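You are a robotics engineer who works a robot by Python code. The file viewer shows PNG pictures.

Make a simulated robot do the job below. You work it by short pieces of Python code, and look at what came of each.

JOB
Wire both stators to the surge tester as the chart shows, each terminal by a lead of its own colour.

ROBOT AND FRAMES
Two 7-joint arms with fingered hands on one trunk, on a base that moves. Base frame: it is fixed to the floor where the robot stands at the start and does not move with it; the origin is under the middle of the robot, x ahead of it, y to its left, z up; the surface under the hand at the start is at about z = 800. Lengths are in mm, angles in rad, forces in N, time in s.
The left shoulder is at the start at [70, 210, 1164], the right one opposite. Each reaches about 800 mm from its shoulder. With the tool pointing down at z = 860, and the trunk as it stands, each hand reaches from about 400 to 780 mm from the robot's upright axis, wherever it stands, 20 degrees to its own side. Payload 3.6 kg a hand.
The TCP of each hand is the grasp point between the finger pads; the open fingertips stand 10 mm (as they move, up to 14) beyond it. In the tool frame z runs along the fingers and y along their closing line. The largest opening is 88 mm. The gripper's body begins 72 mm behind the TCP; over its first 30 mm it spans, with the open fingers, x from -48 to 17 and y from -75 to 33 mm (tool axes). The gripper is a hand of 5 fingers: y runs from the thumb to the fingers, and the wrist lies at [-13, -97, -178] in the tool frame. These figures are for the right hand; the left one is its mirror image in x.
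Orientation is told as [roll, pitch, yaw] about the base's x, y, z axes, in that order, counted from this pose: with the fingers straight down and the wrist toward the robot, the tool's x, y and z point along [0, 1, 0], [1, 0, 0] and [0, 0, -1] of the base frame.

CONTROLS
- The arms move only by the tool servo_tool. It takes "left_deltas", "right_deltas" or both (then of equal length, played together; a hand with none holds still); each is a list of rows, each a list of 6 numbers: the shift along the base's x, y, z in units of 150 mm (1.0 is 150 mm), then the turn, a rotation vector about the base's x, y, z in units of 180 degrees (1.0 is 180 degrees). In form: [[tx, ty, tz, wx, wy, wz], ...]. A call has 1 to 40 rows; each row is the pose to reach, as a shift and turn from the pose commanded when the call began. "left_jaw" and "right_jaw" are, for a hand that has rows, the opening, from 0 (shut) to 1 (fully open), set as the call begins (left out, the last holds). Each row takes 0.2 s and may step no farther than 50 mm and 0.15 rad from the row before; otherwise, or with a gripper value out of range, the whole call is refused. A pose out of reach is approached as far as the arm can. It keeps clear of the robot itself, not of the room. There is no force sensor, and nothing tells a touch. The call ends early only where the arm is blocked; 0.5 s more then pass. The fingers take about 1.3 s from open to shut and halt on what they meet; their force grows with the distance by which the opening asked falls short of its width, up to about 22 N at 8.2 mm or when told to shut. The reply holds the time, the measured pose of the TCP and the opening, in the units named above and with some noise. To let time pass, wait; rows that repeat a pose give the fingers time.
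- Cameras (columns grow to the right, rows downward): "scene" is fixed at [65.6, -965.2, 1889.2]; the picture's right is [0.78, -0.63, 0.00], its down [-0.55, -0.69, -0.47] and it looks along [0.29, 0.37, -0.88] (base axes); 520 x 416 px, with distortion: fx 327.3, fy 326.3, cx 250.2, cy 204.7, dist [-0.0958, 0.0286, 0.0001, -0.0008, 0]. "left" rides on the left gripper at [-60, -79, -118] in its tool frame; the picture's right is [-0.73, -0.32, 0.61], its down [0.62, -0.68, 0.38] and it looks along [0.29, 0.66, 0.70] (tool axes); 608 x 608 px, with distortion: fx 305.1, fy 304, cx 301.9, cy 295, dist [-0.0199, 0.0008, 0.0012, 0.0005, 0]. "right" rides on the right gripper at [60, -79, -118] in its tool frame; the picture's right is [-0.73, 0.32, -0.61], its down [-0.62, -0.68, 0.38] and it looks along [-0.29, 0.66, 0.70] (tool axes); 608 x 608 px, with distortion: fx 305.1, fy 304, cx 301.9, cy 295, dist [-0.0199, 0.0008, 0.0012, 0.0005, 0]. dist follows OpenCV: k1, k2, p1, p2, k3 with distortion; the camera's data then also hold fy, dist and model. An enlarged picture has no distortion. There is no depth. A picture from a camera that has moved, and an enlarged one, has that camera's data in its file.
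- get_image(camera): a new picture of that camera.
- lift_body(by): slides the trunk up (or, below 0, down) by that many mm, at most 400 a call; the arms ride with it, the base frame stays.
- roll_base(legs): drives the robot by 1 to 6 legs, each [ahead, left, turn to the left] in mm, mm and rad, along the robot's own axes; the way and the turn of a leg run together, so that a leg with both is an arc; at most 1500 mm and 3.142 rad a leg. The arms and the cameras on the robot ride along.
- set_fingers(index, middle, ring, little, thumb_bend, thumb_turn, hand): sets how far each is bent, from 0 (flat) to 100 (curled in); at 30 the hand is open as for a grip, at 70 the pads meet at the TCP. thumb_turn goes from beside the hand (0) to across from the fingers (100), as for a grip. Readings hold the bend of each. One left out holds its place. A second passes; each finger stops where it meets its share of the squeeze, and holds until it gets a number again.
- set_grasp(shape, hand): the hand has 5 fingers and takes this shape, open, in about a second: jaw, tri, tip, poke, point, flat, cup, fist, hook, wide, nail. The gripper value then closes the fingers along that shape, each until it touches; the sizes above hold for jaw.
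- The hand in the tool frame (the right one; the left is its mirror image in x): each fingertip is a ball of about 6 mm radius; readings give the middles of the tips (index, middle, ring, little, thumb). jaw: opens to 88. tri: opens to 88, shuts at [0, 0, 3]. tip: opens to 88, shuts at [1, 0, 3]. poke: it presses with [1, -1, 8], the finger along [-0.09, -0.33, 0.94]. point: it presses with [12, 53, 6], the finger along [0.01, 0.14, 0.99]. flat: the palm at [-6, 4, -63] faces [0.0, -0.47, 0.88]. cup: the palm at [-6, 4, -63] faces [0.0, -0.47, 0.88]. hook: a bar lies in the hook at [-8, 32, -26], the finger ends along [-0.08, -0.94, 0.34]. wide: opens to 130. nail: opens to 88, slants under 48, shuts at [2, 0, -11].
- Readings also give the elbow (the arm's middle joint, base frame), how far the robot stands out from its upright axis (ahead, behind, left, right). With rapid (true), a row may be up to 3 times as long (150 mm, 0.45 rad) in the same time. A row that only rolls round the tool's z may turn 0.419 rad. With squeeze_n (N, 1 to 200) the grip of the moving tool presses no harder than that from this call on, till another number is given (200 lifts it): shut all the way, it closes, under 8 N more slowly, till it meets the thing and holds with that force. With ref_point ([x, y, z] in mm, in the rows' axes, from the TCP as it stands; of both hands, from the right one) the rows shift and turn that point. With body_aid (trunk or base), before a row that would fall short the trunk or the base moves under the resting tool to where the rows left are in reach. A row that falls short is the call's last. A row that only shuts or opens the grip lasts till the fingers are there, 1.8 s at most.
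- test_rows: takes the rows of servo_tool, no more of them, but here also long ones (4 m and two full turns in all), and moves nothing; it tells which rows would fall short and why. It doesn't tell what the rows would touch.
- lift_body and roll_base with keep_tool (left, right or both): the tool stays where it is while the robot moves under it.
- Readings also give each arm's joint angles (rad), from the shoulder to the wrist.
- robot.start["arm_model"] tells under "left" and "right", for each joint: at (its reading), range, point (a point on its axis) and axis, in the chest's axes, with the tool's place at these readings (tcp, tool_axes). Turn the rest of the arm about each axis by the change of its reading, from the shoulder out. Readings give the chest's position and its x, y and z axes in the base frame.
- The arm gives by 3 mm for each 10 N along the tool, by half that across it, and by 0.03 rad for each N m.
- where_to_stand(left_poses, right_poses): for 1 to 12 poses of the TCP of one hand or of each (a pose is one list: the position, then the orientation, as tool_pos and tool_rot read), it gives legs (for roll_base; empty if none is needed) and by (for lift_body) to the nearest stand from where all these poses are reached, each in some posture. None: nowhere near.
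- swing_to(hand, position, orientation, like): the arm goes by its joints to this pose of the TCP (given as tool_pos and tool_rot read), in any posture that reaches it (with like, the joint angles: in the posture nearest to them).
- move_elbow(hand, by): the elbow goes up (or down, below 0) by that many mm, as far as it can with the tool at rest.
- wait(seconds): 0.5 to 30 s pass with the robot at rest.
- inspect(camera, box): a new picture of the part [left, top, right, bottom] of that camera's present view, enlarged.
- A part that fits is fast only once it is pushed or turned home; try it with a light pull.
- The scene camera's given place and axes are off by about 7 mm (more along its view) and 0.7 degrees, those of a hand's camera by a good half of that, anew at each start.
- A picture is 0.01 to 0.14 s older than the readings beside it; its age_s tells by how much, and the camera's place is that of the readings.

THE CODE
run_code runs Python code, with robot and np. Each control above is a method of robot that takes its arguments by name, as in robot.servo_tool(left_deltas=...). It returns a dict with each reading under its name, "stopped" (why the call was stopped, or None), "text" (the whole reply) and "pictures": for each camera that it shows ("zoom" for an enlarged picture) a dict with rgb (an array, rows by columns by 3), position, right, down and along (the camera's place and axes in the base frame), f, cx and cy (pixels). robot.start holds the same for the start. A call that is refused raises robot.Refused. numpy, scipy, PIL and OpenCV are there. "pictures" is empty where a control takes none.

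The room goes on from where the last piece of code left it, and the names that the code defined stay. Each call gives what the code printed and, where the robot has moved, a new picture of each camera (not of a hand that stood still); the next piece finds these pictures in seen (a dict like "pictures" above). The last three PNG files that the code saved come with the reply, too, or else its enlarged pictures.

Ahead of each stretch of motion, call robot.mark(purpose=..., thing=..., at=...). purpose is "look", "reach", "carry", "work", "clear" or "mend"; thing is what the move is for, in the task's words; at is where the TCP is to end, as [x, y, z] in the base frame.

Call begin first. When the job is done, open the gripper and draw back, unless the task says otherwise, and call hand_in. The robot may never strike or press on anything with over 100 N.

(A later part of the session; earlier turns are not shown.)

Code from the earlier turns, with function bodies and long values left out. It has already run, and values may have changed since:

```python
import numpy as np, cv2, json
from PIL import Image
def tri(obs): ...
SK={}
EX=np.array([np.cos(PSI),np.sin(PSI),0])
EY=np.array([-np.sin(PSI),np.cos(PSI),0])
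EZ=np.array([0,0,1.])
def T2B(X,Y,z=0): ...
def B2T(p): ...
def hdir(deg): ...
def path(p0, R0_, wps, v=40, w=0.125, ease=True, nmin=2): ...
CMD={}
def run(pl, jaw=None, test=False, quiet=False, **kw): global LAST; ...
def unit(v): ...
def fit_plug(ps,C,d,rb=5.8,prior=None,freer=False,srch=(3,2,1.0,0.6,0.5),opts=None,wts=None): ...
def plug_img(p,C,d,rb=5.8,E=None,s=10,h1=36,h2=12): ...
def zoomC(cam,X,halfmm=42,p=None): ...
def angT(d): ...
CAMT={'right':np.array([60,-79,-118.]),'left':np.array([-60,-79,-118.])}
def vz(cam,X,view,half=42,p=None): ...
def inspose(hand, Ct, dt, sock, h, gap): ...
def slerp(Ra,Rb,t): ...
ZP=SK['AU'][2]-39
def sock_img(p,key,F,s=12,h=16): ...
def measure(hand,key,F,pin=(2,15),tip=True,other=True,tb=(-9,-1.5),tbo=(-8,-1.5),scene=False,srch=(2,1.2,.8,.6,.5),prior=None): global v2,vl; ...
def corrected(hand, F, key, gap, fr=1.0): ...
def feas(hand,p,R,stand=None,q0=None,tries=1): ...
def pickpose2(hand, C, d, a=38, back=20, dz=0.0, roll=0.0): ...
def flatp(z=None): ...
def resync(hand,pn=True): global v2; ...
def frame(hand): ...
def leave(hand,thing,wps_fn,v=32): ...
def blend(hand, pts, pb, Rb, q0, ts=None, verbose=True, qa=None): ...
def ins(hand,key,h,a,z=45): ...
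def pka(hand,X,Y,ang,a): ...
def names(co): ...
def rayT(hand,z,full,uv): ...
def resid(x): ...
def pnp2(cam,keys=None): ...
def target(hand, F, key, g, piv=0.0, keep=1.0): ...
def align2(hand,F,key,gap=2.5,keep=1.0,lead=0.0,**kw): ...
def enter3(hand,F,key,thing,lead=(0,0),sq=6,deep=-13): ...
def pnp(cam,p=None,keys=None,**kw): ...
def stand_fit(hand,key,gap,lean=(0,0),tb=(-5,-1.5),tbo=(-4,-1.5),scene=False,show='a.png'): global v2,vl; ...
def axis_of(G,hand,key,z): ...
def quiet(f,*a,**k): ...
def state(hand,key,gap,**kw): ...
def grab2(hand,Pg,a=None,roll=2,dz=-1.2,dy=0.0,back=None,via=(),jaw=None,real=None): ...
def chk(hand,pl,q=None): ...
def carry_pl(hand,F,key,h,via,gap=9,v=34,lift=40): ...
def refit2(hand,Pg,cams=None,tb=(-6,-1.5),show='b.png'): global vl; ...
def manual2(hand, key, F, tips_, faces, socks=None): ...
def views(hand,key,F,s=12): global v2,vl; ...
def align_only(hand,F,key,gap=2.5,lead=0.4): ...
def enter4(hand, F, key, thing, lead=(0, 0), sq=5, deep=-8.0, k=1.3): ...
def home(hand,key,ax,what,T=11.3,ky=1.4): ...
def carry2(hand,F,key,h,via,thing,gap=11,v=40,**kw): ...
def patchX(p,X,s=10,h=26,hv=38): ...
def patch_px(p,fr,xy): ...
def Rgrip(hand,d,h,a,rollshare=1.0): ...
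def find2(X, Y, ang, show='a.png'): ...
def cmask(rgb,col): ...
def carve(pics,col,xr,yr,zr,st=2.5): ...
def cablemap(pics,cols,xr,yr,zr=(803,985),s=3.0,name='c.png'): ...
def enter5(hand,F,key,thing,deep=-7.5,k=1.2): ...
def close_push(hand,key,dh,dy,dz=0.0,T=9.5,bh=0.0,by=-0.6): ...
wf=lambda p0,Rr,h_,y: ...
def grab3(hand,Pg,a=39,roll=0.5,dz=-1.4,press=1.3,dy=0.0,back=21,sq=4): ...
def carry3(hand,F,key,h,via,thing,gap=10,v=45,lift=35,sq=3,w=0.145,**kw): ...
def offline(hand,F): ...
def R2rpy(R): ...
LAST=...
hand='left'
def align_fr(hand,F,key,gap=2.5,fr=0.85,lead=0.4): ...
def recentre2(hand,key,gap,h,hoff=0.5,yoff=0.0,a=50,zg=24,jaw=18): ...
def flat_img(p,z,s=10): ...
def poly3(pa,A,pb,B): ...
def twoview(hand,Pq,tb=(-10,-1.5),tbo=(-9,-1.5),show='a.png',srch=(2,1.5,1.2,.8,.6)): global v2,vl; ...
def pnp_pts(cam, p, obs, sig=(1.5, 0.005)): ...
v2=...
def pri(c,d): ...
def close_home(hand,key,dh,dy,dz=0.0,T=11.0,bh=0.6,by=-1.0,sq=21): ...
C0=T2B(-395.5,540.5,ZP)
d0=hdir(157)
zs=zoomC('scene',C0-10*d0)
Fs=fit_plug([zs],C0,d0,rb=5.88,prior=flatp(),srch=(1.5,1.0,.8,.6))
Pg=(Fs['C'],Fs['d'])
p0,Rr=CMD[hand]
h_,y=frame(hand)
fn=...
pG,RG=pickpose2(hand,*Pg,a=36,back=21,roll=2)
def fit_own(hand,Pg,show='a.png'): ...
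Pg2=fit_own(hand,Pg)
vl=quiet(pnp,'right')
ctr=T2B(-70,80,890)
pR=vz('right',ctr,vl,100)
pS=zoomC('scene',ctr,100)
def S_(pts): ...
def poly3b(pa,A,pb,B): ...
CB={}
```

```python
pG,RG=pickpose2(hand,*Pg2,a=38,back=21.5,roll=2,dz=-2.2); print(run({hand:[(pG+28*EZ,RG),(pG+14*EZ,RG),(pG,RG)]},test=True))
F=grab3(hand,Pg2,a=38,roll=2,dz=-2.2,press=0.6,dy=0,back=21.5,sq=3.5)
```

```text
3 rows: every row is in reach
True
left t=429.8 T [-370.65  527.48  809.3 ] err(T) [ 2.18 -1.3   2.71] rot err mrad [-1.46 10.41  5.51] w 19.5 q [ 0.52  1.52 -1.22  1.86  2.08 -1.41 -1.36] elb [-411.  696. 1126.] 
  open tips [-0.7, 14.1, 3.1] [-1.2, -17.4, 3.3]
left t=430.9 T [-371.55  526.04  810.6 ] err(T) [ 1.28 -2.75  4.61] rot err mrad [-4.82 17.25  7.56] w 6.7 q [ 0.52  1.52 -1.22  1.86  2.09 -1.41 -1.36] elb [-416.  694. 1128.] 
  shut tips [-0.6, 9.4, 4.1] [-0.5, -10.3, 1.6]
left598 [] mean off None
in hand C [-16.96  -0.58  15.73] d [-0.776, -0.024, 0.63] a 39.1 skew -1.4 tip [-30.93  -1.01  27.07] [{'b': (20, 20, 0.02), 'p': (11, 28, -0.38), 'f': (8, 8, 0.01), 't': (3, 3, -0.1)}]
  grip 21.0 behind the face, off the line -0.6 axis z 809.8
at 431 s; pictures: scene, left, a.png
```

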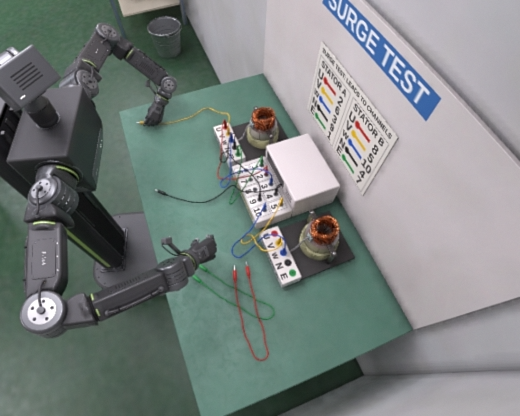

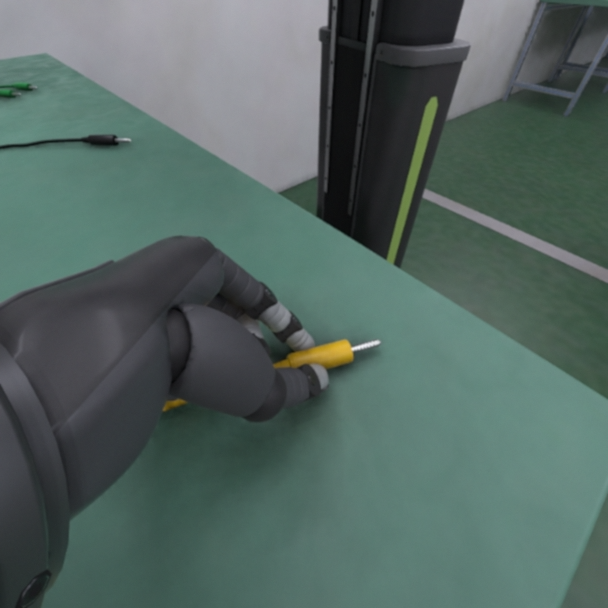

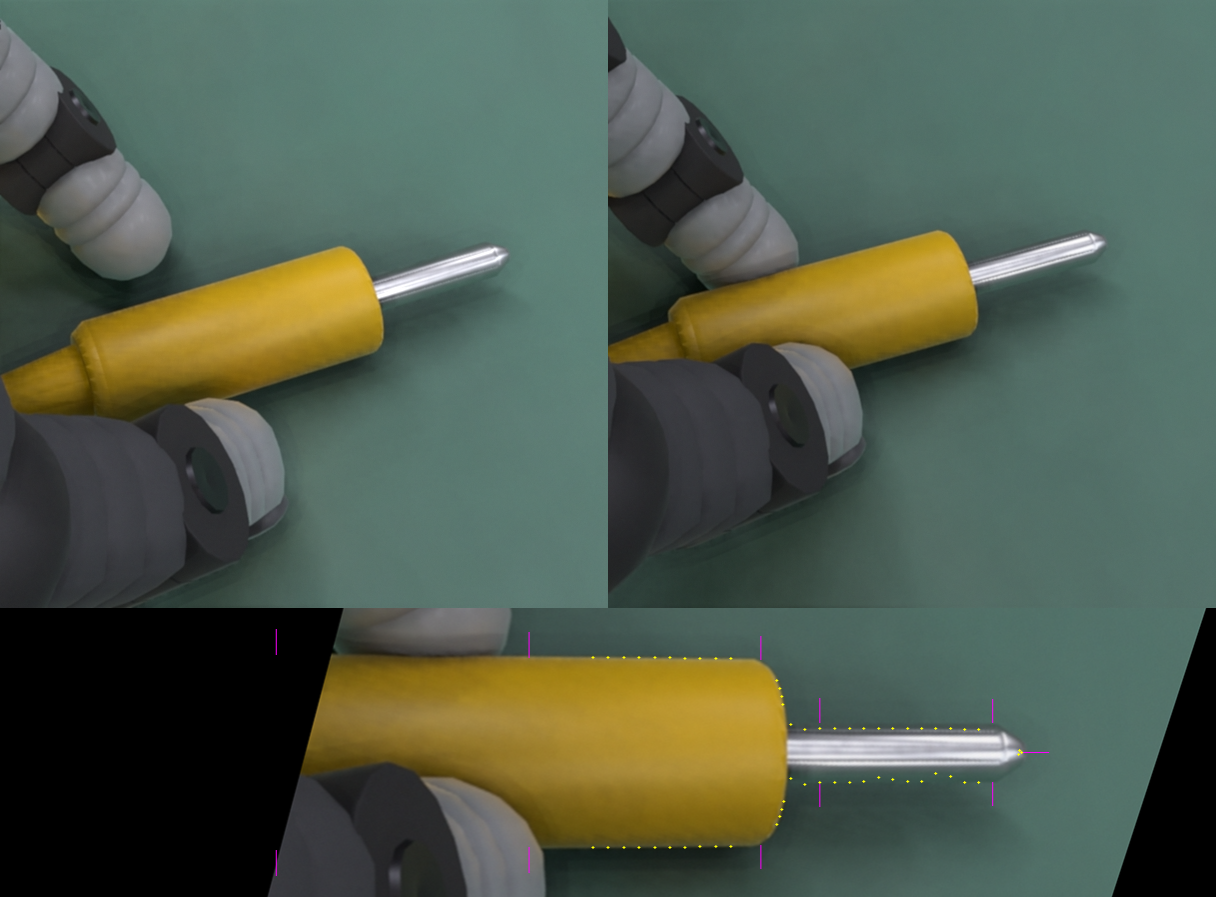

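```python
key='6'; via=[(T2B(-235,385,920),0.5),((-38,45,54),0.96),((2,2,46),1.0),((3,0,18),1.0)]
pl=carry_pl(hand,F,key,-12,via,gap=11,v=48,lift=32); print(len(pl),chk(hand,pl))
for p,R in pl: print(B2T(p).round(),'tip',B2T(p+R@(F['Ct']+18*F['dt'])).round(),'cam',B2T(p+R@CAMT[hand]).round())
print(run({hand:pl},test=True))
```

```text
17 (array([ 0.02, -0.04,  0.2 ,  0.34,  0.35,  0.33,  0.31,  0.29,  0.27,  0.27,  0.09, -0.09, -0.3 , -0.58, -0.97, -1.14, -1.3 ]), array([-1.15,  2.57,  0.71,  1.81,  2.86,  0.47, -1.94]))
[-373.  529.  812.] tip [-410.  546.  810.] cam [-320.  587.  945.]
[-373.  529.  836.] tip [-410.  546.  834.] cam [-320.  587.  968.]
[-365.  522.  860.] tip [-402.  539.  853.] cam [-330.  587.  995.]
[-344.  503.  878.] tip [-380.  519.  865.] cam [-328.  575. 1014.]
[-315.  475.  892.] tip [-349.  490.  874.] cam [-317.  553. 1025.]
[-283.  443.  903.] tip [-314.  456.  880.] cam [-303.  526. 1031.]
[-252.  408.  913.] tip [-280.  419.  886.] cam [-289.  497. 1034.]
[-227.  373.  924.] tip [-252.  383.  892.] cam [-281.  466. 1034.]
[-205.  332.  935.] tip [-225.  341.  901.] cam [-272.  429. 1034.]
[-184.  291.  945.] tip [-201.  297.  908.] cam [-262.  391. 1033.]
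[-164.  249.  954.] tip [-177.  254.  915.] cam [-252.  351. 1029.]
[-143.  206.  961.] tip [-152.  210.  921.] cam [-239.  310. 1023.]
[-120.  165.  966.] tip [-125.  167.  925.] cam [-224.  269. 1012.]
[-94. 125. 967.] tip [-95. 126. 926.] cam [-202.  230. 1000.]
[-61.  92. 960.] tip [-60.  91. 919.] cam [-171.  196.  986.]
[-60.  89. 927.] tip [-59.  89. 886.] cam [-170.  194.  953.]
[-63.  89. 913.] tip [-62.  89. 872.] cam [-173.  194.  939.]
17 rows: left hand would fall short: row 2 (row 2: joint 6 at its end (1 is at the shoulder); short by 11.0 mm and 0.0 rad; another posture of the arm reaches the last pose; with body_aid the robot looks for a place from which the rows are in reach)
left fingertips at the last pose, as now bent (base frame): [[502.0, -426.0, 908.0], [483.0, -399.0, 943.0], [487.0, -398.0, 958.0], [490.0, -398.0, 969.0], [511.0, -408.0, 909.0]]
False
at 431 s; pictures: scene
```

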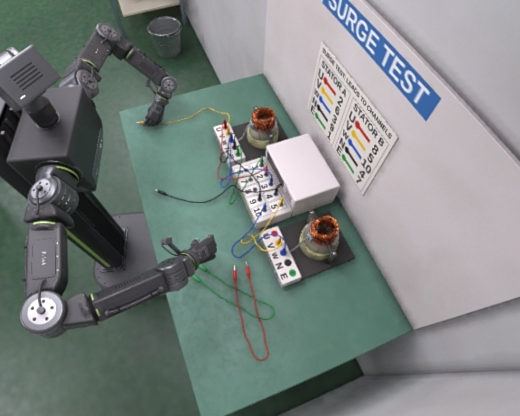

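```python
p0,Rr=CMD[hand]; pH,RH=inspose(hand,F['Ct'],F['dt'],SK[key],-10,11)
pts=[(p0+32*EZ+6*EX-6*EY,0.06),(T2B(-300,460,895),0.3),(T2B(-215,355,930),0.55),(T2B(-155,235,955),0.78)]
bl=blend(hand,pts,pH+50*EZ,RH,np.array([1.4,0.6,-1.8,1.7,0.7,-0.45,-0.2]))
wps=bl+[(pH-38*EX+45*EY+54*EZ,slerp(bl[-1][1],RH,0.85)),(pH+2*EX+2*EY+46*EZ,RH),(pH+3*EX+18*EZ,RH),(pH,RH)]
pl=path(p0,Rr,wps,48,0.145); print(len(pl),chk(hand,pl))
for p,R in pl: print(B2T(p).round(),'tip',B2T(p+R@(F['Ct']+18*F['dt'])).round(),'cam',B2T(p+R@CAMT[hand]).round())
print(run({hand:pl},test=True))
```

```text
goal q [ 1.39  0.65 -1.6   1.83  0.6  -0.64 -0.14] 0.0 0.69
   [-367.  523.  838.] [ 0.6   1.61 -1.22  2.05  2.   -1.36 -1.28] z [-0.44  0.32 -0.84] cam z 978
   [-300.  460.  895.] [ 0.92  1.68 -1.23  2.41  1.64 -1.18 -0.99] z [ 0.12  0.34 -0.93] cam z 1035
   [-215.  355.  930.] [ 1.16  1.45 -1.33  2.45  1.27 -0.99 -0.69] z [ 0.48  0.15 -0.86] cam z 1029
   [-155.  235.  955.] [ 1.3   1.12 -1.47  2.3   0.93 -0.81 -0.4 ] z [ 0.65 -0.06 -0.76] cam z 1014
18 (array([ 0.04,  0.18,  0.3 ,  0.22,  0.15,  0.09,  0.07,  0.07,  0.07,  0.1 ,  0.14,  0.2 ,  0.17,  0.07, -0.1 , -0.81, -1.2 , -1.35]), array([-1.15,  2.57,  0.76,  1.82, -0.13, -0.5 ,  1.08]))
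[-370.  526.  824.] tip [-407.  544.  820.] cam [-324.  581.  960.]
[-362.  518.  848.] tip [-397.  538.  839.] cam [-332.  570.  990.]
[-349.  507.  863.] tip [-383.  527.  850.] cam [-338.  558. 1008.]
[-333.  492.  875.] tip [-364.  513.  858.] cam [-341.  543. 1021.]
[-315.  475.  886.] tip [-343.  497.  865.] cam [-341.  526. 1030.]
[-295.  455.  898.] tip [-320.  477.  873.] cam [-340.  508. 1036.]
[-270.  428.  909.] tip [-292.  448.  880.] cam [-331.  489. 1037.]
[-243.  395.  919.] tip [-260.  413.  887.] cam [-319.  463. 1035.]
[-217.  359.  929.] tip [-231.  374.  893.] cam [-307.  434. 1030.]
[-196.  320.  938.] tip [-207.  333.  901.] cam [-292.  403. 1026.]
[-177.  280.  947.] tip [-185.  290.  908.] cam [-278.  370. 1022.]
[-157.  240.  954.] tip [-163.  246.  914.] cam [-262.  336. 1015.]
[-137.  200.  961.] tip [-140.  204.  920.] cam [-245.  298. 1010.]
[-116.  159.  966.] tip [-117.  162.  925.] cam [-227.  259. 1004.]
[-91. 122. 967.] tip [-91. 122. 925.] cam [-204.  223.  996.]
[-61.  91. 958.] tip [-59.  90. 917.] cam [-175.  192.  984.]
[-60.  89. 926.] tip [-59.  89. 885.] cam [-174.  190.  952.]
[-63.  89. 913.] tip [-62.  89. 872.] cam [-177.  190.  939.]
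18 rows: every row is in reach
True
at 431 s; pictures: scene
```

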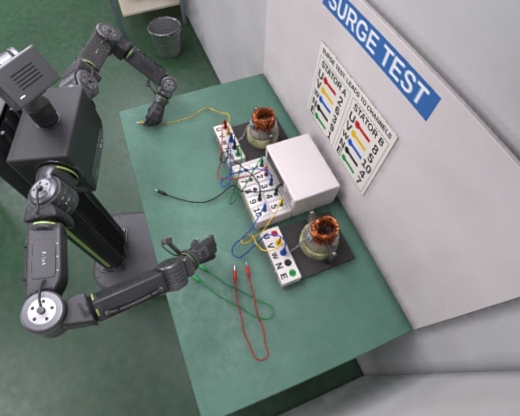

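```python
robot.mark(purpose='carry',thing='yellow plug from stator A terminal V to channel 6',at=pH.round().tolist())
run({hand:pl}); print(LAST[hand+'_fingertips'][0],LAST[hand+'_fingertips'][4])
F1=measure(hand,key,F,srch=(3.5,2.5,1.8,1.2,.8,.6,.5)); offline(hand,F1)
```

```text
left t=435.9 T [-63.15  88.79 910.8 ] err(T) [-0.1  -0.24 -2.21] rot err mrad [ 3.22  5.31 -3.84] w 5.7 q [ 0.85  0.54 -1.04  1.77  0.59 -0.78 -0.63] elb [-280.  483.  988.] 
[-1.2, 8.3, 4.2] [-0.2, -9.7, 2.2]
left599 ['6', '7', '1', '8', '10'] mean off [0.65 0.03 0.  ]
  pnp shift T [-0.67 -0.48  0.21] rot [1.05 0.36 0.64] res 0.05
right600 ['6', '7', '2', '8', '3', 'AE', '10'] mean off [ 0.63 -0.51  0.  ]
  pnp shift T [-0.18  0.98 -0.65] rot [ 0.55  0.04 -0.91] res 0.08
right601 ['6', '7', '2', '8', '3', 'AE', '10'] mean off [-0.05 -0.03  0.  ]
  pnp shift T [-0.11  0.11 -0.28] rot [-0.17 -0.84  0.04] res 0.03
in hand [-18.74  -3.02  16.71] a 24.7 skew -5.2 [{'b': (11, 15, 0.02), 'p': (5, 14, -0.06), 'f': (4, 6, 0.01), 't': (0, 3, 0.46)}, {'b': (7, 10, 0.0), 'p': (22, 25, -0.0), 'f': (8, 8, -0.05)}]
TIP-SOCKET X -4.84 Y 4.25 z 7.66 | lean X -13.4 Y 6.5 deg | face gap 25.04
  grip 22.7 behind the face, off the line 4.7
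at 436 s; pictures: scene, left, a.png
```

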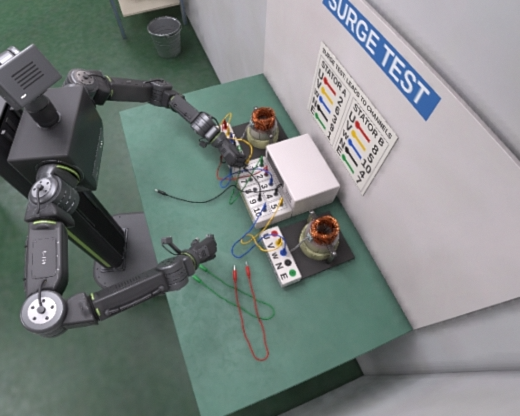

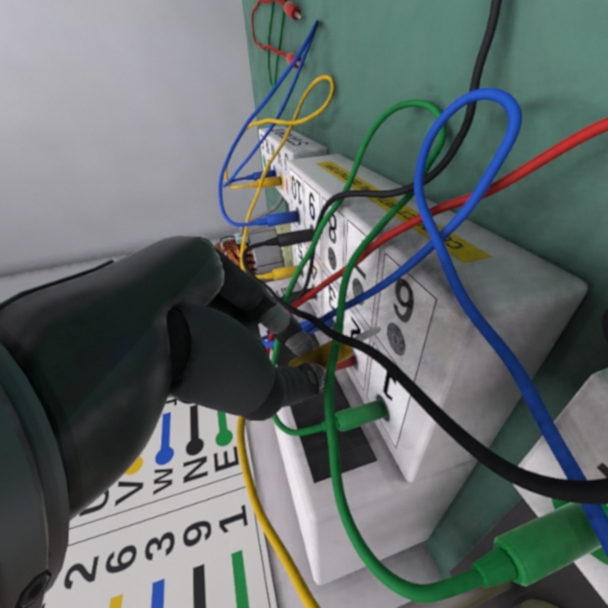

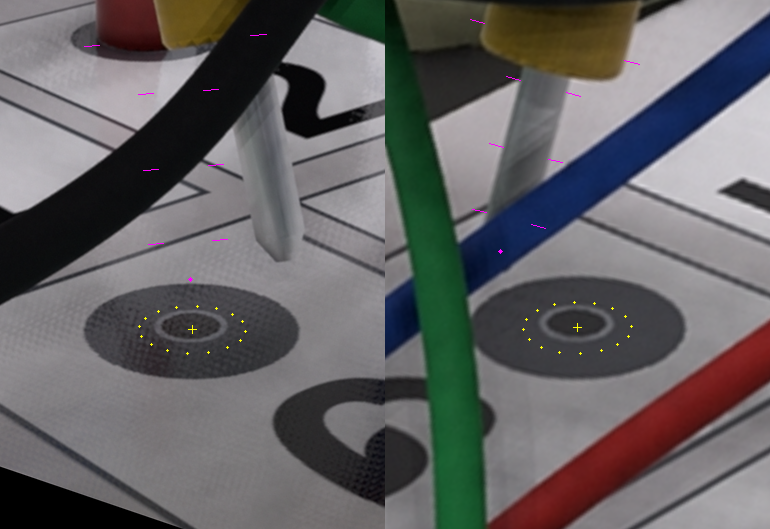

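```python
G=manual2(hand,key,F1,[(283,261),(499,256)],[(240,45),(553,55)])
def refine(hand,key,G,o1,o2,srch=(0.8,.6,.5)):
    ps=G['ps']; H=fit_plug(ps,G['C'],G['d'],rb=5.88,opts=[o1,o2],srch=srch); pt,Rt=G['pt'],G['Rt']
    H.update(Ct=Rt.T@(H['C']-pt),dt=Rt.T@H['d'],pt=pt,Rt=Rt,ps=ps); e=H['C']+18*H['d']-SK[key]; H['e']=e; dt=H['dt']
    print('in hand',H['Ct'],'a %.1f skew %.1f'%(np.degrees(np.arctan2(dt[2],abs(dt[0]))),np.degrees(np.arcsin(dt[1]))),H['info'])
    print('TIP-SOCKET X %.2f Y %.2f z %.2f | lean X %.1f Y %.1f deg'%(e@EX,e@EY,e[2],np.degrees(H['d']@EX),np.degrees(H['d']@EY))); offline(hand,H)
    Image.fromarray(np.hstack([sock_img(q,key,H) for q in ps])).save('a.png'); return H
F1=refine(hand,key,G,dict(tb=(-4,-1.5),pin=(8,15),tip=True),dict(tb=(-4,-1.5),pin=(2,10),tip=False))
Image.fromarray(np.hstack([vz(hand,SK[key]+30*EZ,v2,45)['rgb'],vz('right',SK[key]+30*EZ,vl,45)['rgb']])).save('b.png')
```

```text
res [0.58 0.58] [0.61 0.61] len 17.3 in hand [-19.22   0.79  13.37] a 18.5 skew 0.5
TIP-SOCKET X -10.50 Y -0.37 z 10.03 | lean X -20.2 Y 2.0 deg
in hand [-19.45   0.76  13.16] a 18.9 skew 1.7 [{'b': (3, 3, -0.0), 'p': (11, 16, -0.0), 'f': (1, 6, 0.72), 't': (2, 3, 0.22)}, {'b': (4, 5, -0.0), 'p': (18, 18, -0.01), 'f': (8, 8, -0.02)}]
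TIP-SOCKET X -10.75 Y -0.68 z 9.95 | lean X -20.1 Y 0.7 deg
  grip 21.4 behind the face, off the line 3.4
at 436 s; pictures: a.png, b.png
```

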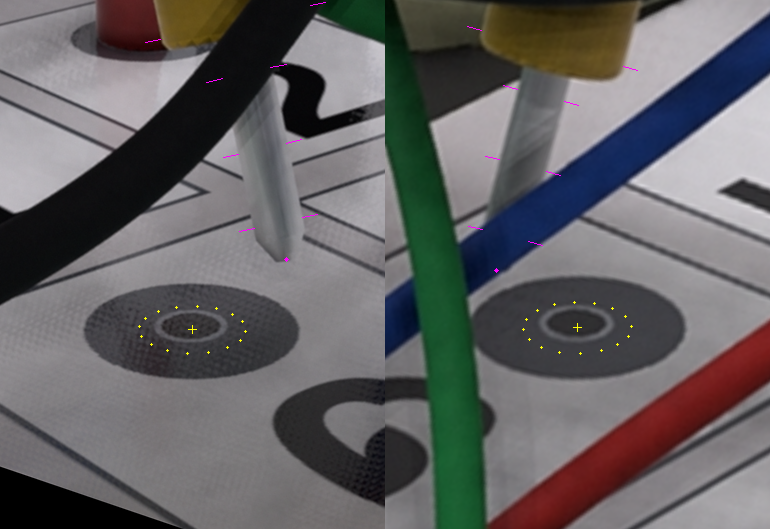

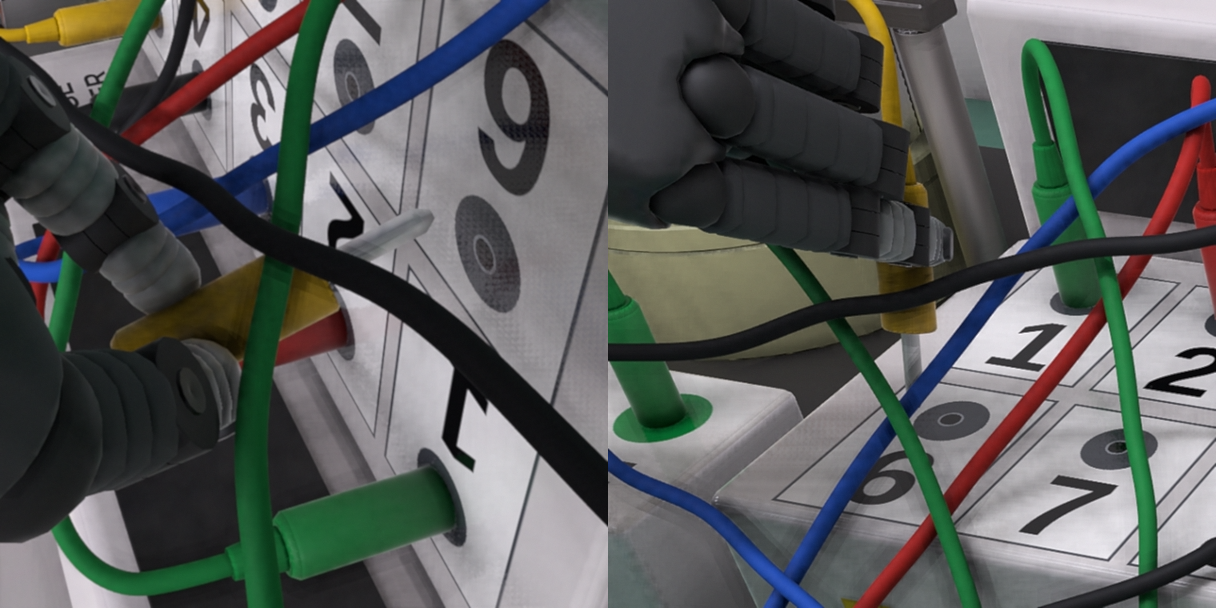

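```python
tg=corrected(hand,F1,key,4,0.8); print(B2T(tg[0]),B2T(tg[0]+tg[1]@CAMT[hand]),feas(hand,*tg)[:3])
robot.mark(purpose='work',thing='yellow plug into channel 6',at=corrected(hand,F1,key,-18)[0].round().tolist())
align_fr(hand,F1,key,gap=4,fr=0.8); print(LAST[hand+'_fingertips'][0],LAST[hand+'_fingertips'][4])
F2=quiet(measure,hand,key,F1,tb=(-5,-1.5),tbo=(-5,-1.5)); offline(hand,F2)
```

```text
[-63.77  90.12 907.86] [-179.97  191.13  900.22] (array([ 0.75,  0.55, -1.08,  1.81,  0.13, -0.65, -0.51]), np.float64(1.8386243514520062e-13), np.float64(0.6994738230041713))
left t=437.3 T [-62.63  90.43 906.3 ] err(T) [ 0.74  0.28 -1.56] rot err mrad [ 3.56  8.2  -4.22] w 3.8 q [ 0.7   0.53 -1.    1.82  0.19 -0.66 -0.61] elb [-307.  486.  960.] 
[-1.4, 5.7, 3.1] [-0.2, -6.3, 1.7]
in hand [-19.86  -0.24  12.83] a 7.1 skew 4.5 [{'b': (2, 2, 0.06), 'p': (8, 23, -0.06), 'f': (6, 8, 0.1), 't': (3, 3, 0.02)}, {'b': (3, 4, -0.03), 'p': (4, 12, -0.02), 'f': (0, 8, -0.42), 't': (0, 3, -0.79)}]
TIP-SOCKET X -2.61 Y 0.84 z 4.45 | lean X -16.4 Y -0.8 deg | face gap 21.70
  grip 20.5 behind the face, off the line 7.3
at 437 s; pictures: scene, left, a.png
```

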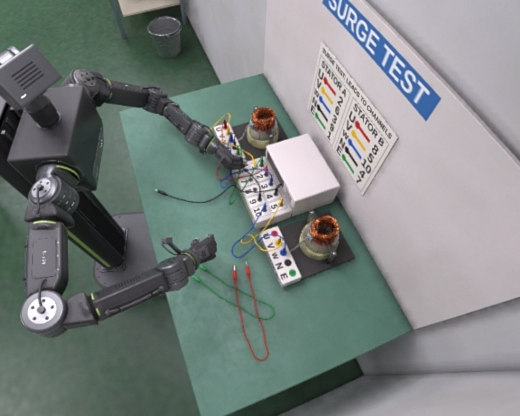

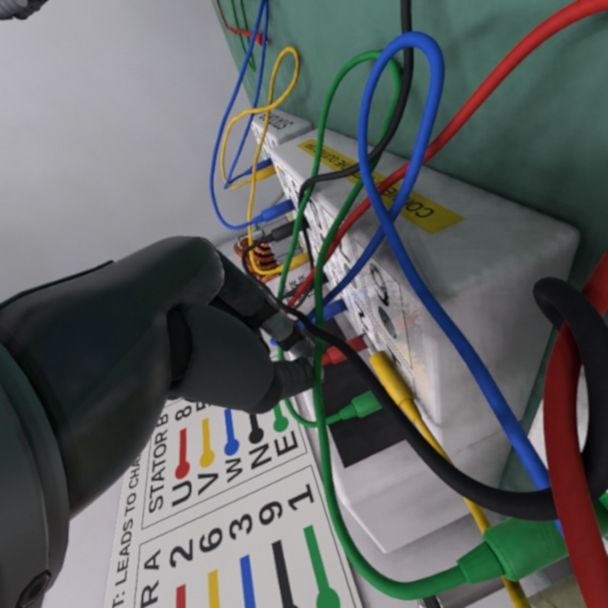

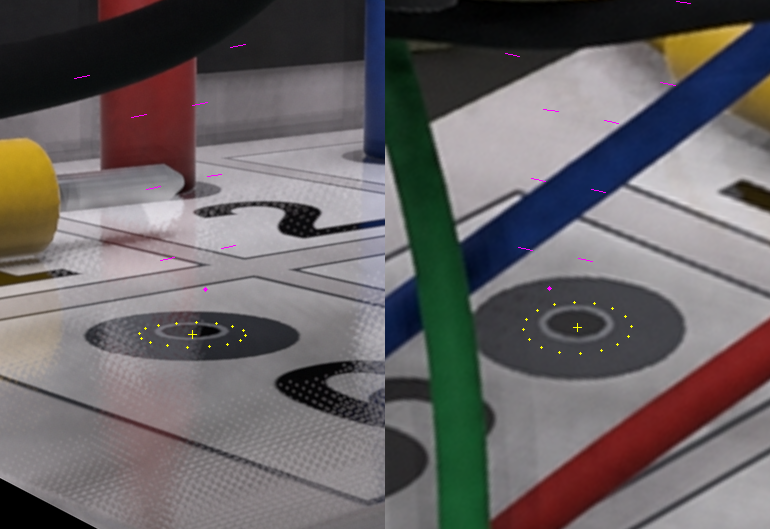

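```python
ctr=T2B(-25,100,870)
pR=vz('right',ctr,vl,70); pL=vz('left',ctr,v2,60); pS=zoomC('scene',T2B(-25,150,870),110)
Image.fromarray(pR['rgb']).save('a.png'); Image.fromarray(pL['rgb']).save('b.png'); Image.fromarray(cv2.resize(pS['rgb'],None,fx=2,fy=2,interpolation=cv2.INTER_CUBIC)).save('c.png')
```

```text
at 437 s; pictures: a.png, b.png, c.png
```

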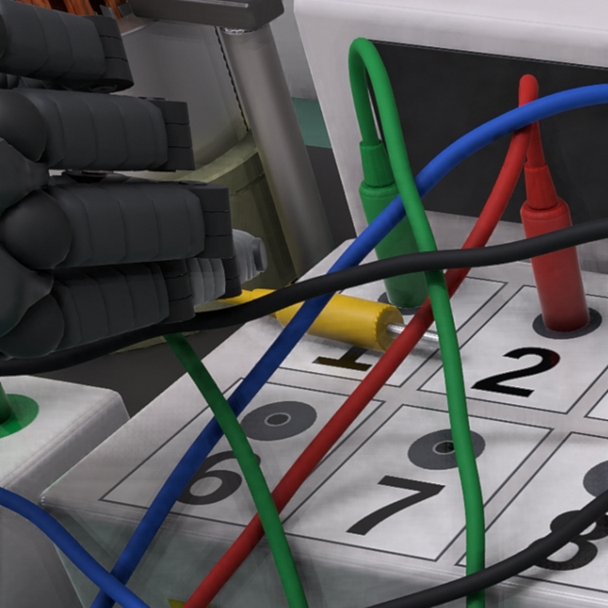

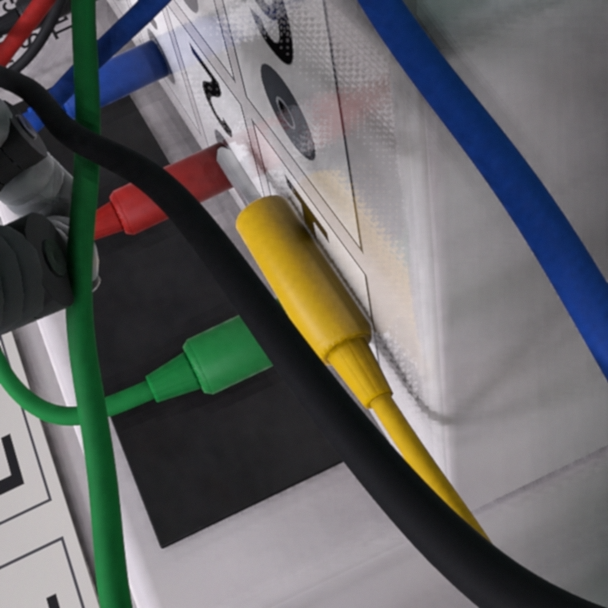

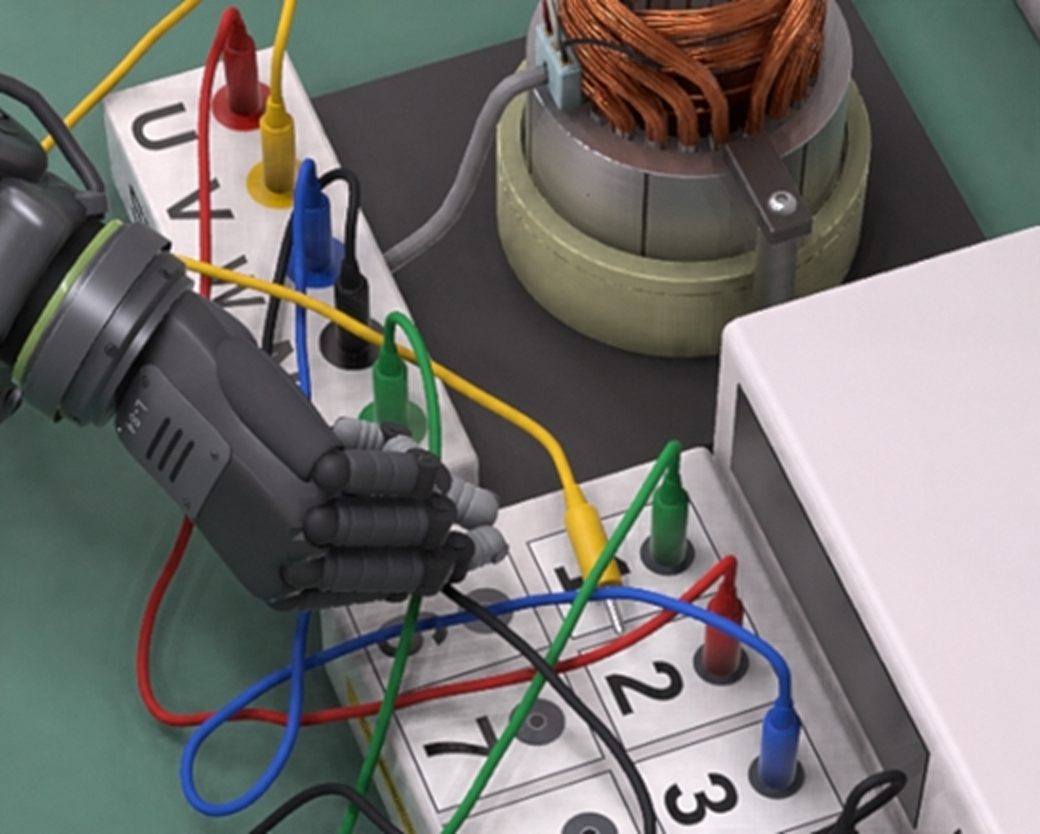

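```python
Tp,r1=tri([(pL,np.array([219.,150])),(pS,np.array([620.,632])/2)]); Tl,r2=tri([(pL,np.array([381.,400])),(pS,np.array([573.,487])/2)])
print(B2T(Tp),r1,B2T(Tl),r2,np.linalg.norm(Tp-Tl))
d=unit(Tp-Tl); C=Tp-18*d
ps=[vz('right',C-10*d,vl,40),zoomC('scene',C-10*d,25),vz('left',C-15*d,v2,35)]
G=fit_plug(ps,C,d,rb=5.9,opts=[dict(tb=(-18,-1.5),tip=False,pin=(1,5)),dict(tb=(-28,-12),tip=False,pin=(6,14)),dict(tb=(-28,-3),tip=False,pin=(4,14))],srch=(2,1.5,1.0,.7,.5))
print(B2T(G['C']),angT(G['d']),np.degrees(np.arcsin(G['d'][2])),G['info']); Pq=(G['C'],G['d'])
Image.fromarray(np.vstack([plug_img(q,G['C'],G['d'],5.9,E,h1=45,h2=15) for q,E in zip(ps,G['E'])])).save('a.png')
print('clamp screw',[ (B2T(X).round(),np.round(r,1)) for X,r in [tri([(pS,np.array([783.,203])/2),(pR,np.array([235.,-8]))])]])
pR2=vz('right',T2B(-30,200,880),vl,110); Image.fromarray(pR2['rgb']).save('b.png')
```

```text
[-25.71  60.59 867.46] [np.float64(0.3084887703344321), np.float64(0.30848877033475786)] [-18.33 119.73 866.71] [np.float64(0.47858328997676697), np.float64(0.47858328997645716)] 59.60588716832985
[-23.32  77.9  866.85] 264.54984250880426 -0.17849063073810034 [{'b': (31, 34, 0.04), 'p': (3, 9, -0.21), 'f': (3, 8, -0.05)}, {'b': (34, 34, 0.01), 'p': (9, 17, -0.23), 'f': (6, 8, -0.05)}, {'b': (48, 52, -0.0), 'p': (22, 22, 0.04), 'f': (8, 8, 0.03)}]
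clamp screw [(array([ 79., 177., 905.]), array([0., 0.]))]
at 437 s; pictures: a.png, b.png
```

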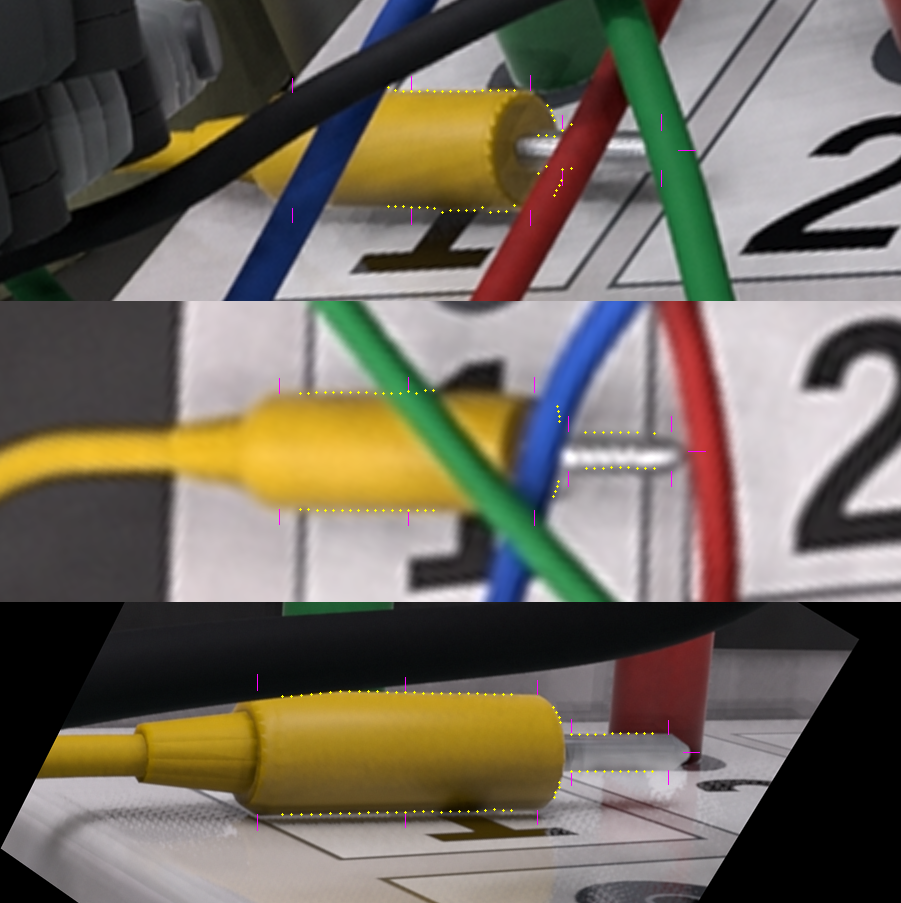

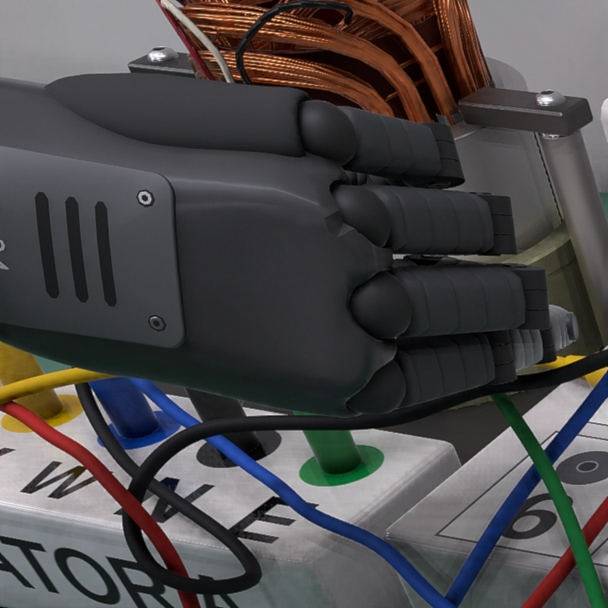

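```python
pG,RG=pickpose2(hand,*Pq,a=37,back=23,roll=2); p0,Rr=CMD[hand]; up=unit(EZ-0.3*Pq[1])
wps=[(p0+25*EZ-6*EX,slerp(Rr,RG,0.12)),(T2B(-50,105,948),slerp(Rr,RG,0.6)),(pG+46*up,RG)]
pl=path(p0,Rr,wps,36,0.145); mm,q=chk(hand,pl+[(pG,RG)]); print(len(pl),mm,q)
for p,R in pl[::2]+[pl[-1],(pG,RG)]: print(B2T(p).round(),'cam',B2T(p+R@CAMT[hand]).round(),'PIP',B2T(p+R@np.array([0,40,-38])).round(),'thumb',B2T(p+R@np.array([0,-40,-45])).round(),'little',B2T(p+R@np.array([42,30,-40])).round(),'heel',B2T(p+R@np.array([40,-20,-90])).round())
print(run({hand:pl+[(pG+20*up,RG),(pG,RG)]},test=True))
```

```text
18 [0.68 0.64 0.59 0.56 0.53 0.52 0.52 0.53 0.55 0.57 0.59 0.61 0.63 0.66 0.69 0.71 0.74 0.74 0.79] [ 1.23  0.58 -1.56  1.45  0.8  -0.62  1.61]
[-65.  90. 916.] cam [-186.  187.  910.] PIP [-105.   56.  933.] thumb [-100.  136.  934.] little [-87.  64. 972.] heel [-126.  121.  990.]
[-69.  91. 935.] cam [-202.  169.  941.] PIP [-99.  55. 964.] thumb [-107.  134.  954.] little [-76.  72. 997.] heel [-119.  125. 1015.]
[-67.  94. 941.] cam [-207.  155.  964.] PIP [-85.  60. 980.] thumb [-107.  135.  961.] little [ -60.   84. 1005.] heel [-106.  134. 1025.]
[-62.  98. 945.] cam [-203.  144.  987.] PIP [-67.  68. 991.] thumb [-103.  136.  968.] little [ -42.  100. 1007.] heel [ -91.  145. 1029.]
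[-55. 103. 948.] cam [-192.  136. 1011.] PIP [-47.  80. 997.] thumb [-97. 138. 973.] little [ -24.  116. 1004.] heel [ -76.  158. 1029.]
[-48. 106. 948.] cam [-174.  131. 1032.] PIP [-28.  92. 997.] thumb [-89. 139. 976.] little [-10. 132. 994.] heel [ -62.  170. 1024.]
[-40. 109. 941.] cam [-151.  130. 1046.] PIP [ -9. 106. 987.] thumb [-80. 140. 973.] little [  1. 146. 976.] heel [ -49.  182. 1010.]
[-30. 112. 929.] cam [-123.  135. 1050.] PIP [  8. 120. 968.] thumb [-69. 143. 964.] little [ 10. 159. 949.] heel [-38. 193. 988.]
[-21. 115. 915.] cam [ -96.  144. 1047.] PIP [ 22. 132. 946.] thumb [-57. 146. 952.] little [ 16. 169. 923.] heel [-31. 202. 966.]
[-19. 116. 913.] cam [ -91.  145. 1046.] PIP [ 24. 134. 942.] thumb [-55. 146. 950.] little [ 16. 170. 919.] heel [-29. 203. 962.]
[-21. 103. 869.] cam [ -93.  132. 1002.] PIP [ 22. 121. 898.] thumb [-57. 133. 906.] little [ 15. 157. 875.] heel [-31. 190. 918.]
20 rows: every row is in reach
True
at 437 s; pictures: scene
```

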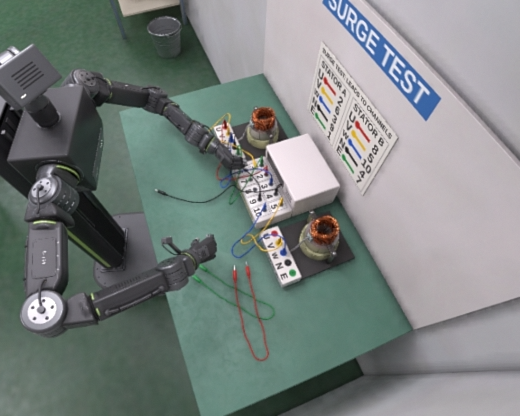

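```python
robot.mark(purpose='mend',thing='slipped yellow plug on the tester panel',at=pG.round().tolist())
run({hand:pl},jaw={hand:17/88},squeeze_n=8)
quiet(resync,hand); vl=quiet(pnp,'right'); print(LAST[hand+'_fingertips'][0],LAST[hand+'_fingertips'][4])
ps=[vz(hand,Pq[0]-4*Pq[1],v2,40),vz('right',Pq[0]-10*Pq[1],vl,40)]
G=fit_plug(ps,*Pq,rb=5.9,opts=[dict(tb=(-6,-1.5),tip=False),dict(tb=(-18,-1.5),tip=False,pin=(1,5))],prior=lambda c,dd:np.array([dd[2]/0.02,(c[2]-866.9)/0.3]),srch=(1.5,1.0,.7,.5))
print(B2T(G['C']),angT(G['d']),np.degrees(np.arcsin(G['d'][2])),G['info'])
Image.fromarray(np.vstack([plug_img(q,G['C'],G['d'],5.9,E,h1=45,h2=18) for q,E in zip(ps,G['E'])])).save('a.png')
Image.fromarray(vz('right',T2B(-10,120,900),vl,80)['rgb']).save('b.png')
```

```text
left t=441.5 T [-19.87 116.51 910.5 ] err(T) [-0.53  0.81 -2.38] rot err mrad [-6.97 -0.18  6.2 ] w 14.3 q [ 0.65  0.23 -0.4   1.55  0.52 -1.2   0.86] elb [-314.  410.  937.] 


[0.7, 14.4, 4.2] [-0.1, -15.6, 3.4]
[-23.61  78.29 866.84] 264.3380512016349 -1.0512638769270535 [{'b': (10, 10, -0.02), 'p': (28, 28, -0.04), 'f': (8, 8, -0.01)}, {'b': (33, 34, -0.0), 'p': (3, 10, 0.04), 'f': (4, 8, 0.15)}]
at 442 s; pictures: scene, left, a.png, b.png
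```

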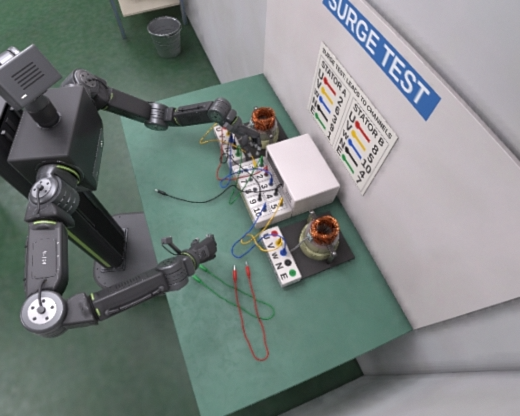

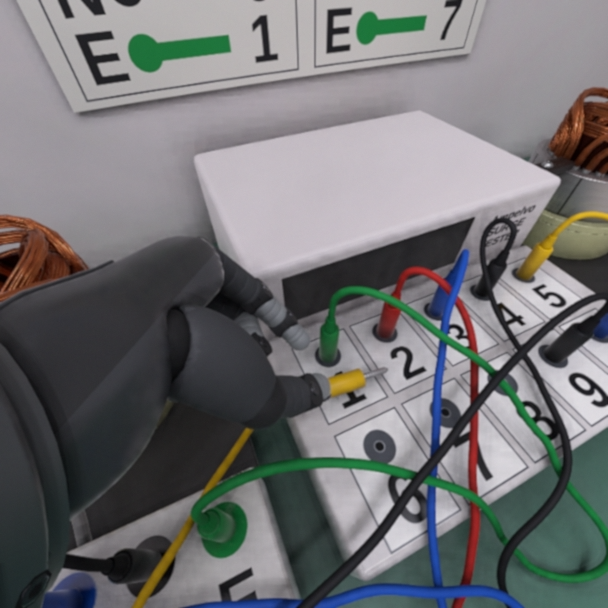

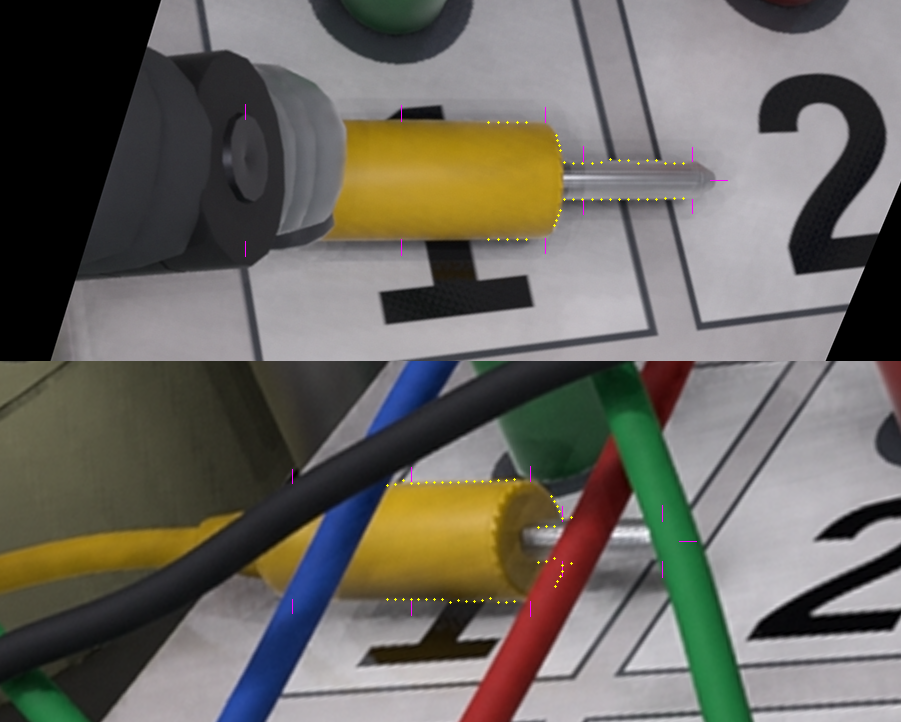

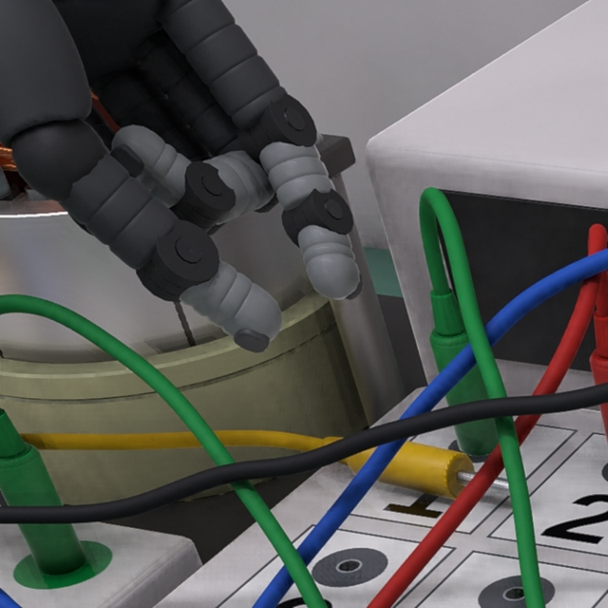

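```python
Pq=(G['C'],unit(G['d']*[1,1,0]))
pG,RG=pickpose2(hand,*Pq,a=38,back=22.5,roll=2,dz=-2.0); pG=pG-0.6*unit(RG[:,1]*[1,1,0]); p0,Rr=CMD[hand]
pl=path(p0,Rr,[(pG+14*up,RG)],v=22,w=0.12,ease=False)+[(pG+5*EZ,RG),(pG,RG)]
run({hand:pl}); print(LAST[hand+'_fingertips'][0],LAST[hand+'_fingertips'][4])
run({hand:[(pG-0.6*EZ,RG)]*2},jaw={hand:0},squeeze_n=4)
F=quiet(twoview,hand,Pq,tb=(-12,-1.5),tbo=(-10,-1.5))
```

```text
left t=443.0 T [-17.97 101.15 869.3 ] err(T) [ 3.47 -1.37  2.61] rot err mrad [-7.37  0.01  7.02] w 16.2 q [ 0.61  0.21 -0.43  1.45  0.52 -1.06  0.84] elb [-323.  408.  927.] 
[0.3, 12.6, 3.1] [-0.1, -15.6, 3.4]
left t=444.1 T [-17.58 101.59 869.6 ] err(T) [ 3.86 -0.93  3.51] rot err mrad [-10.66  -5.11   9.03] w 2.7 q [ 0.61  0.21 -0.43  1.46  0.52 -1.06  0.84] elb [-323.  409.  930.] 
[-21.48  78.23 866.15] 264.9 -5.8 [{'b': (22, 22, 0.04), 'p': (25, 28, 0.01), 'f': (8, 8, -0.02)}, {'b': (15, 18, 0.08), 'p': (11, 22, -0.04), 'f': (6, 8, 0.1)}]
in hand [-16.67   0.66  19.19] [-0.72  0.01  0.69] y at pinch 0.5 [-1.1, 10.2, 4.3] [0.0, -9.1, 3.1]
  grip 23.0 behind the face, off the line 0.3
at 444 s; pictures: scene, left, a.png
```

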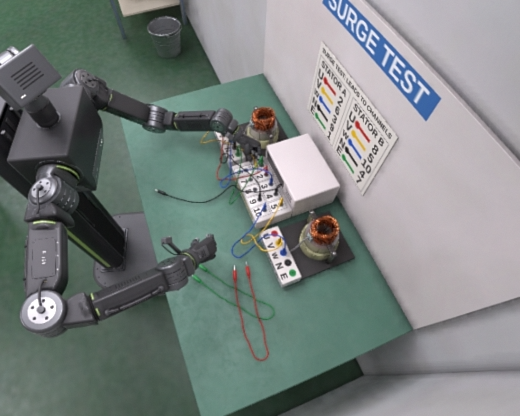

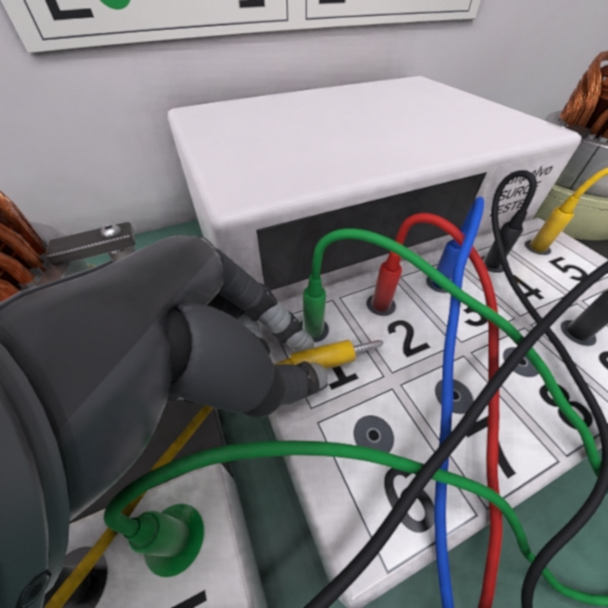

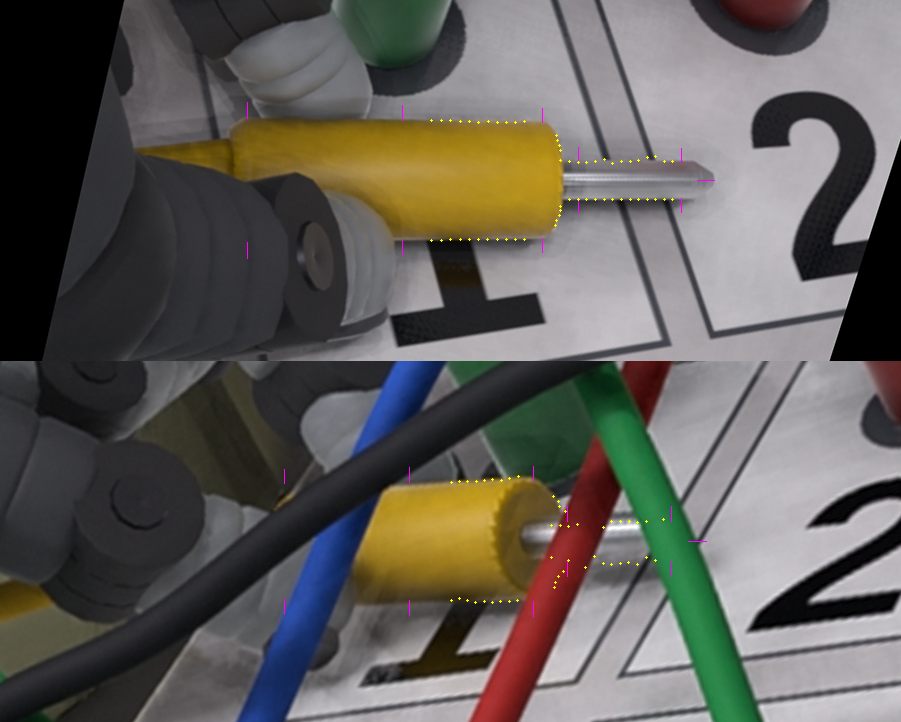

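```python
pt,Rt=F['pt'],F['Rt']
ps=[vz(hand,Pq[0]-6*Pq[1],v2,40),vz('right',Pq[0]-8*Pq[1],vl,35)]
G=fit_plug(ps,T2B(-21.8,78.2,866.9),hdir(264.5),rb=5.9,opts=[dict(tb=(-12,-1.5),tip=True),dict(tb=(-20,-2),tip=False,pin=None)],prior=lambda c,dd:np.array([dd[2]/0.03]),srch=(1.0,.7,.5))
print(B2T(G['C']),round(angT(G['d']),1),round(np.degrees(np.arcsin(G['d'][2])),1),G['info'])
G.update(Ct=Rt.T@(G['C']-pt),dt=Rt.T@G['d'],pt=pt,Rt=Rt); print(G['Ct'],G['dt']); offline(hand,G)
for i in (0,1,2,3,4): print(B2T(pt+Rt@np.array(LAST[hand+'_fingertips'][i])))
Image.fromarray(np.vstack([plug_img(q,G['C'],G['d'],5.9,E,h1=45,h2=18) for q,E in zip(ps,G['E'])])).save('a.png')
```

```text
[-21.91  78.08 866.91] 262.1 -0.6 [{'b': (22, 22, 0.07), 'p': (26, 28, -0.0), 'f': (8, 8, -0.04), 't': (0, 3, 0.39)}, {'b': (34, 38, 0.06), 'f': (8, 8, 0.19)}]
[-17.28   0.23  18.71] [-0.78 -0.04  0.63]
  grip 23.0 behind the face, off the line 1.6
[ -9.92  98.68 867.94]
[-18.27 134.86 900.1 ]
[-20.29 150.53 896.97]
[-20.04 160.39 894.45]
[-28.97 102.09 868.74]
at 444 s; pictures: a.png
```

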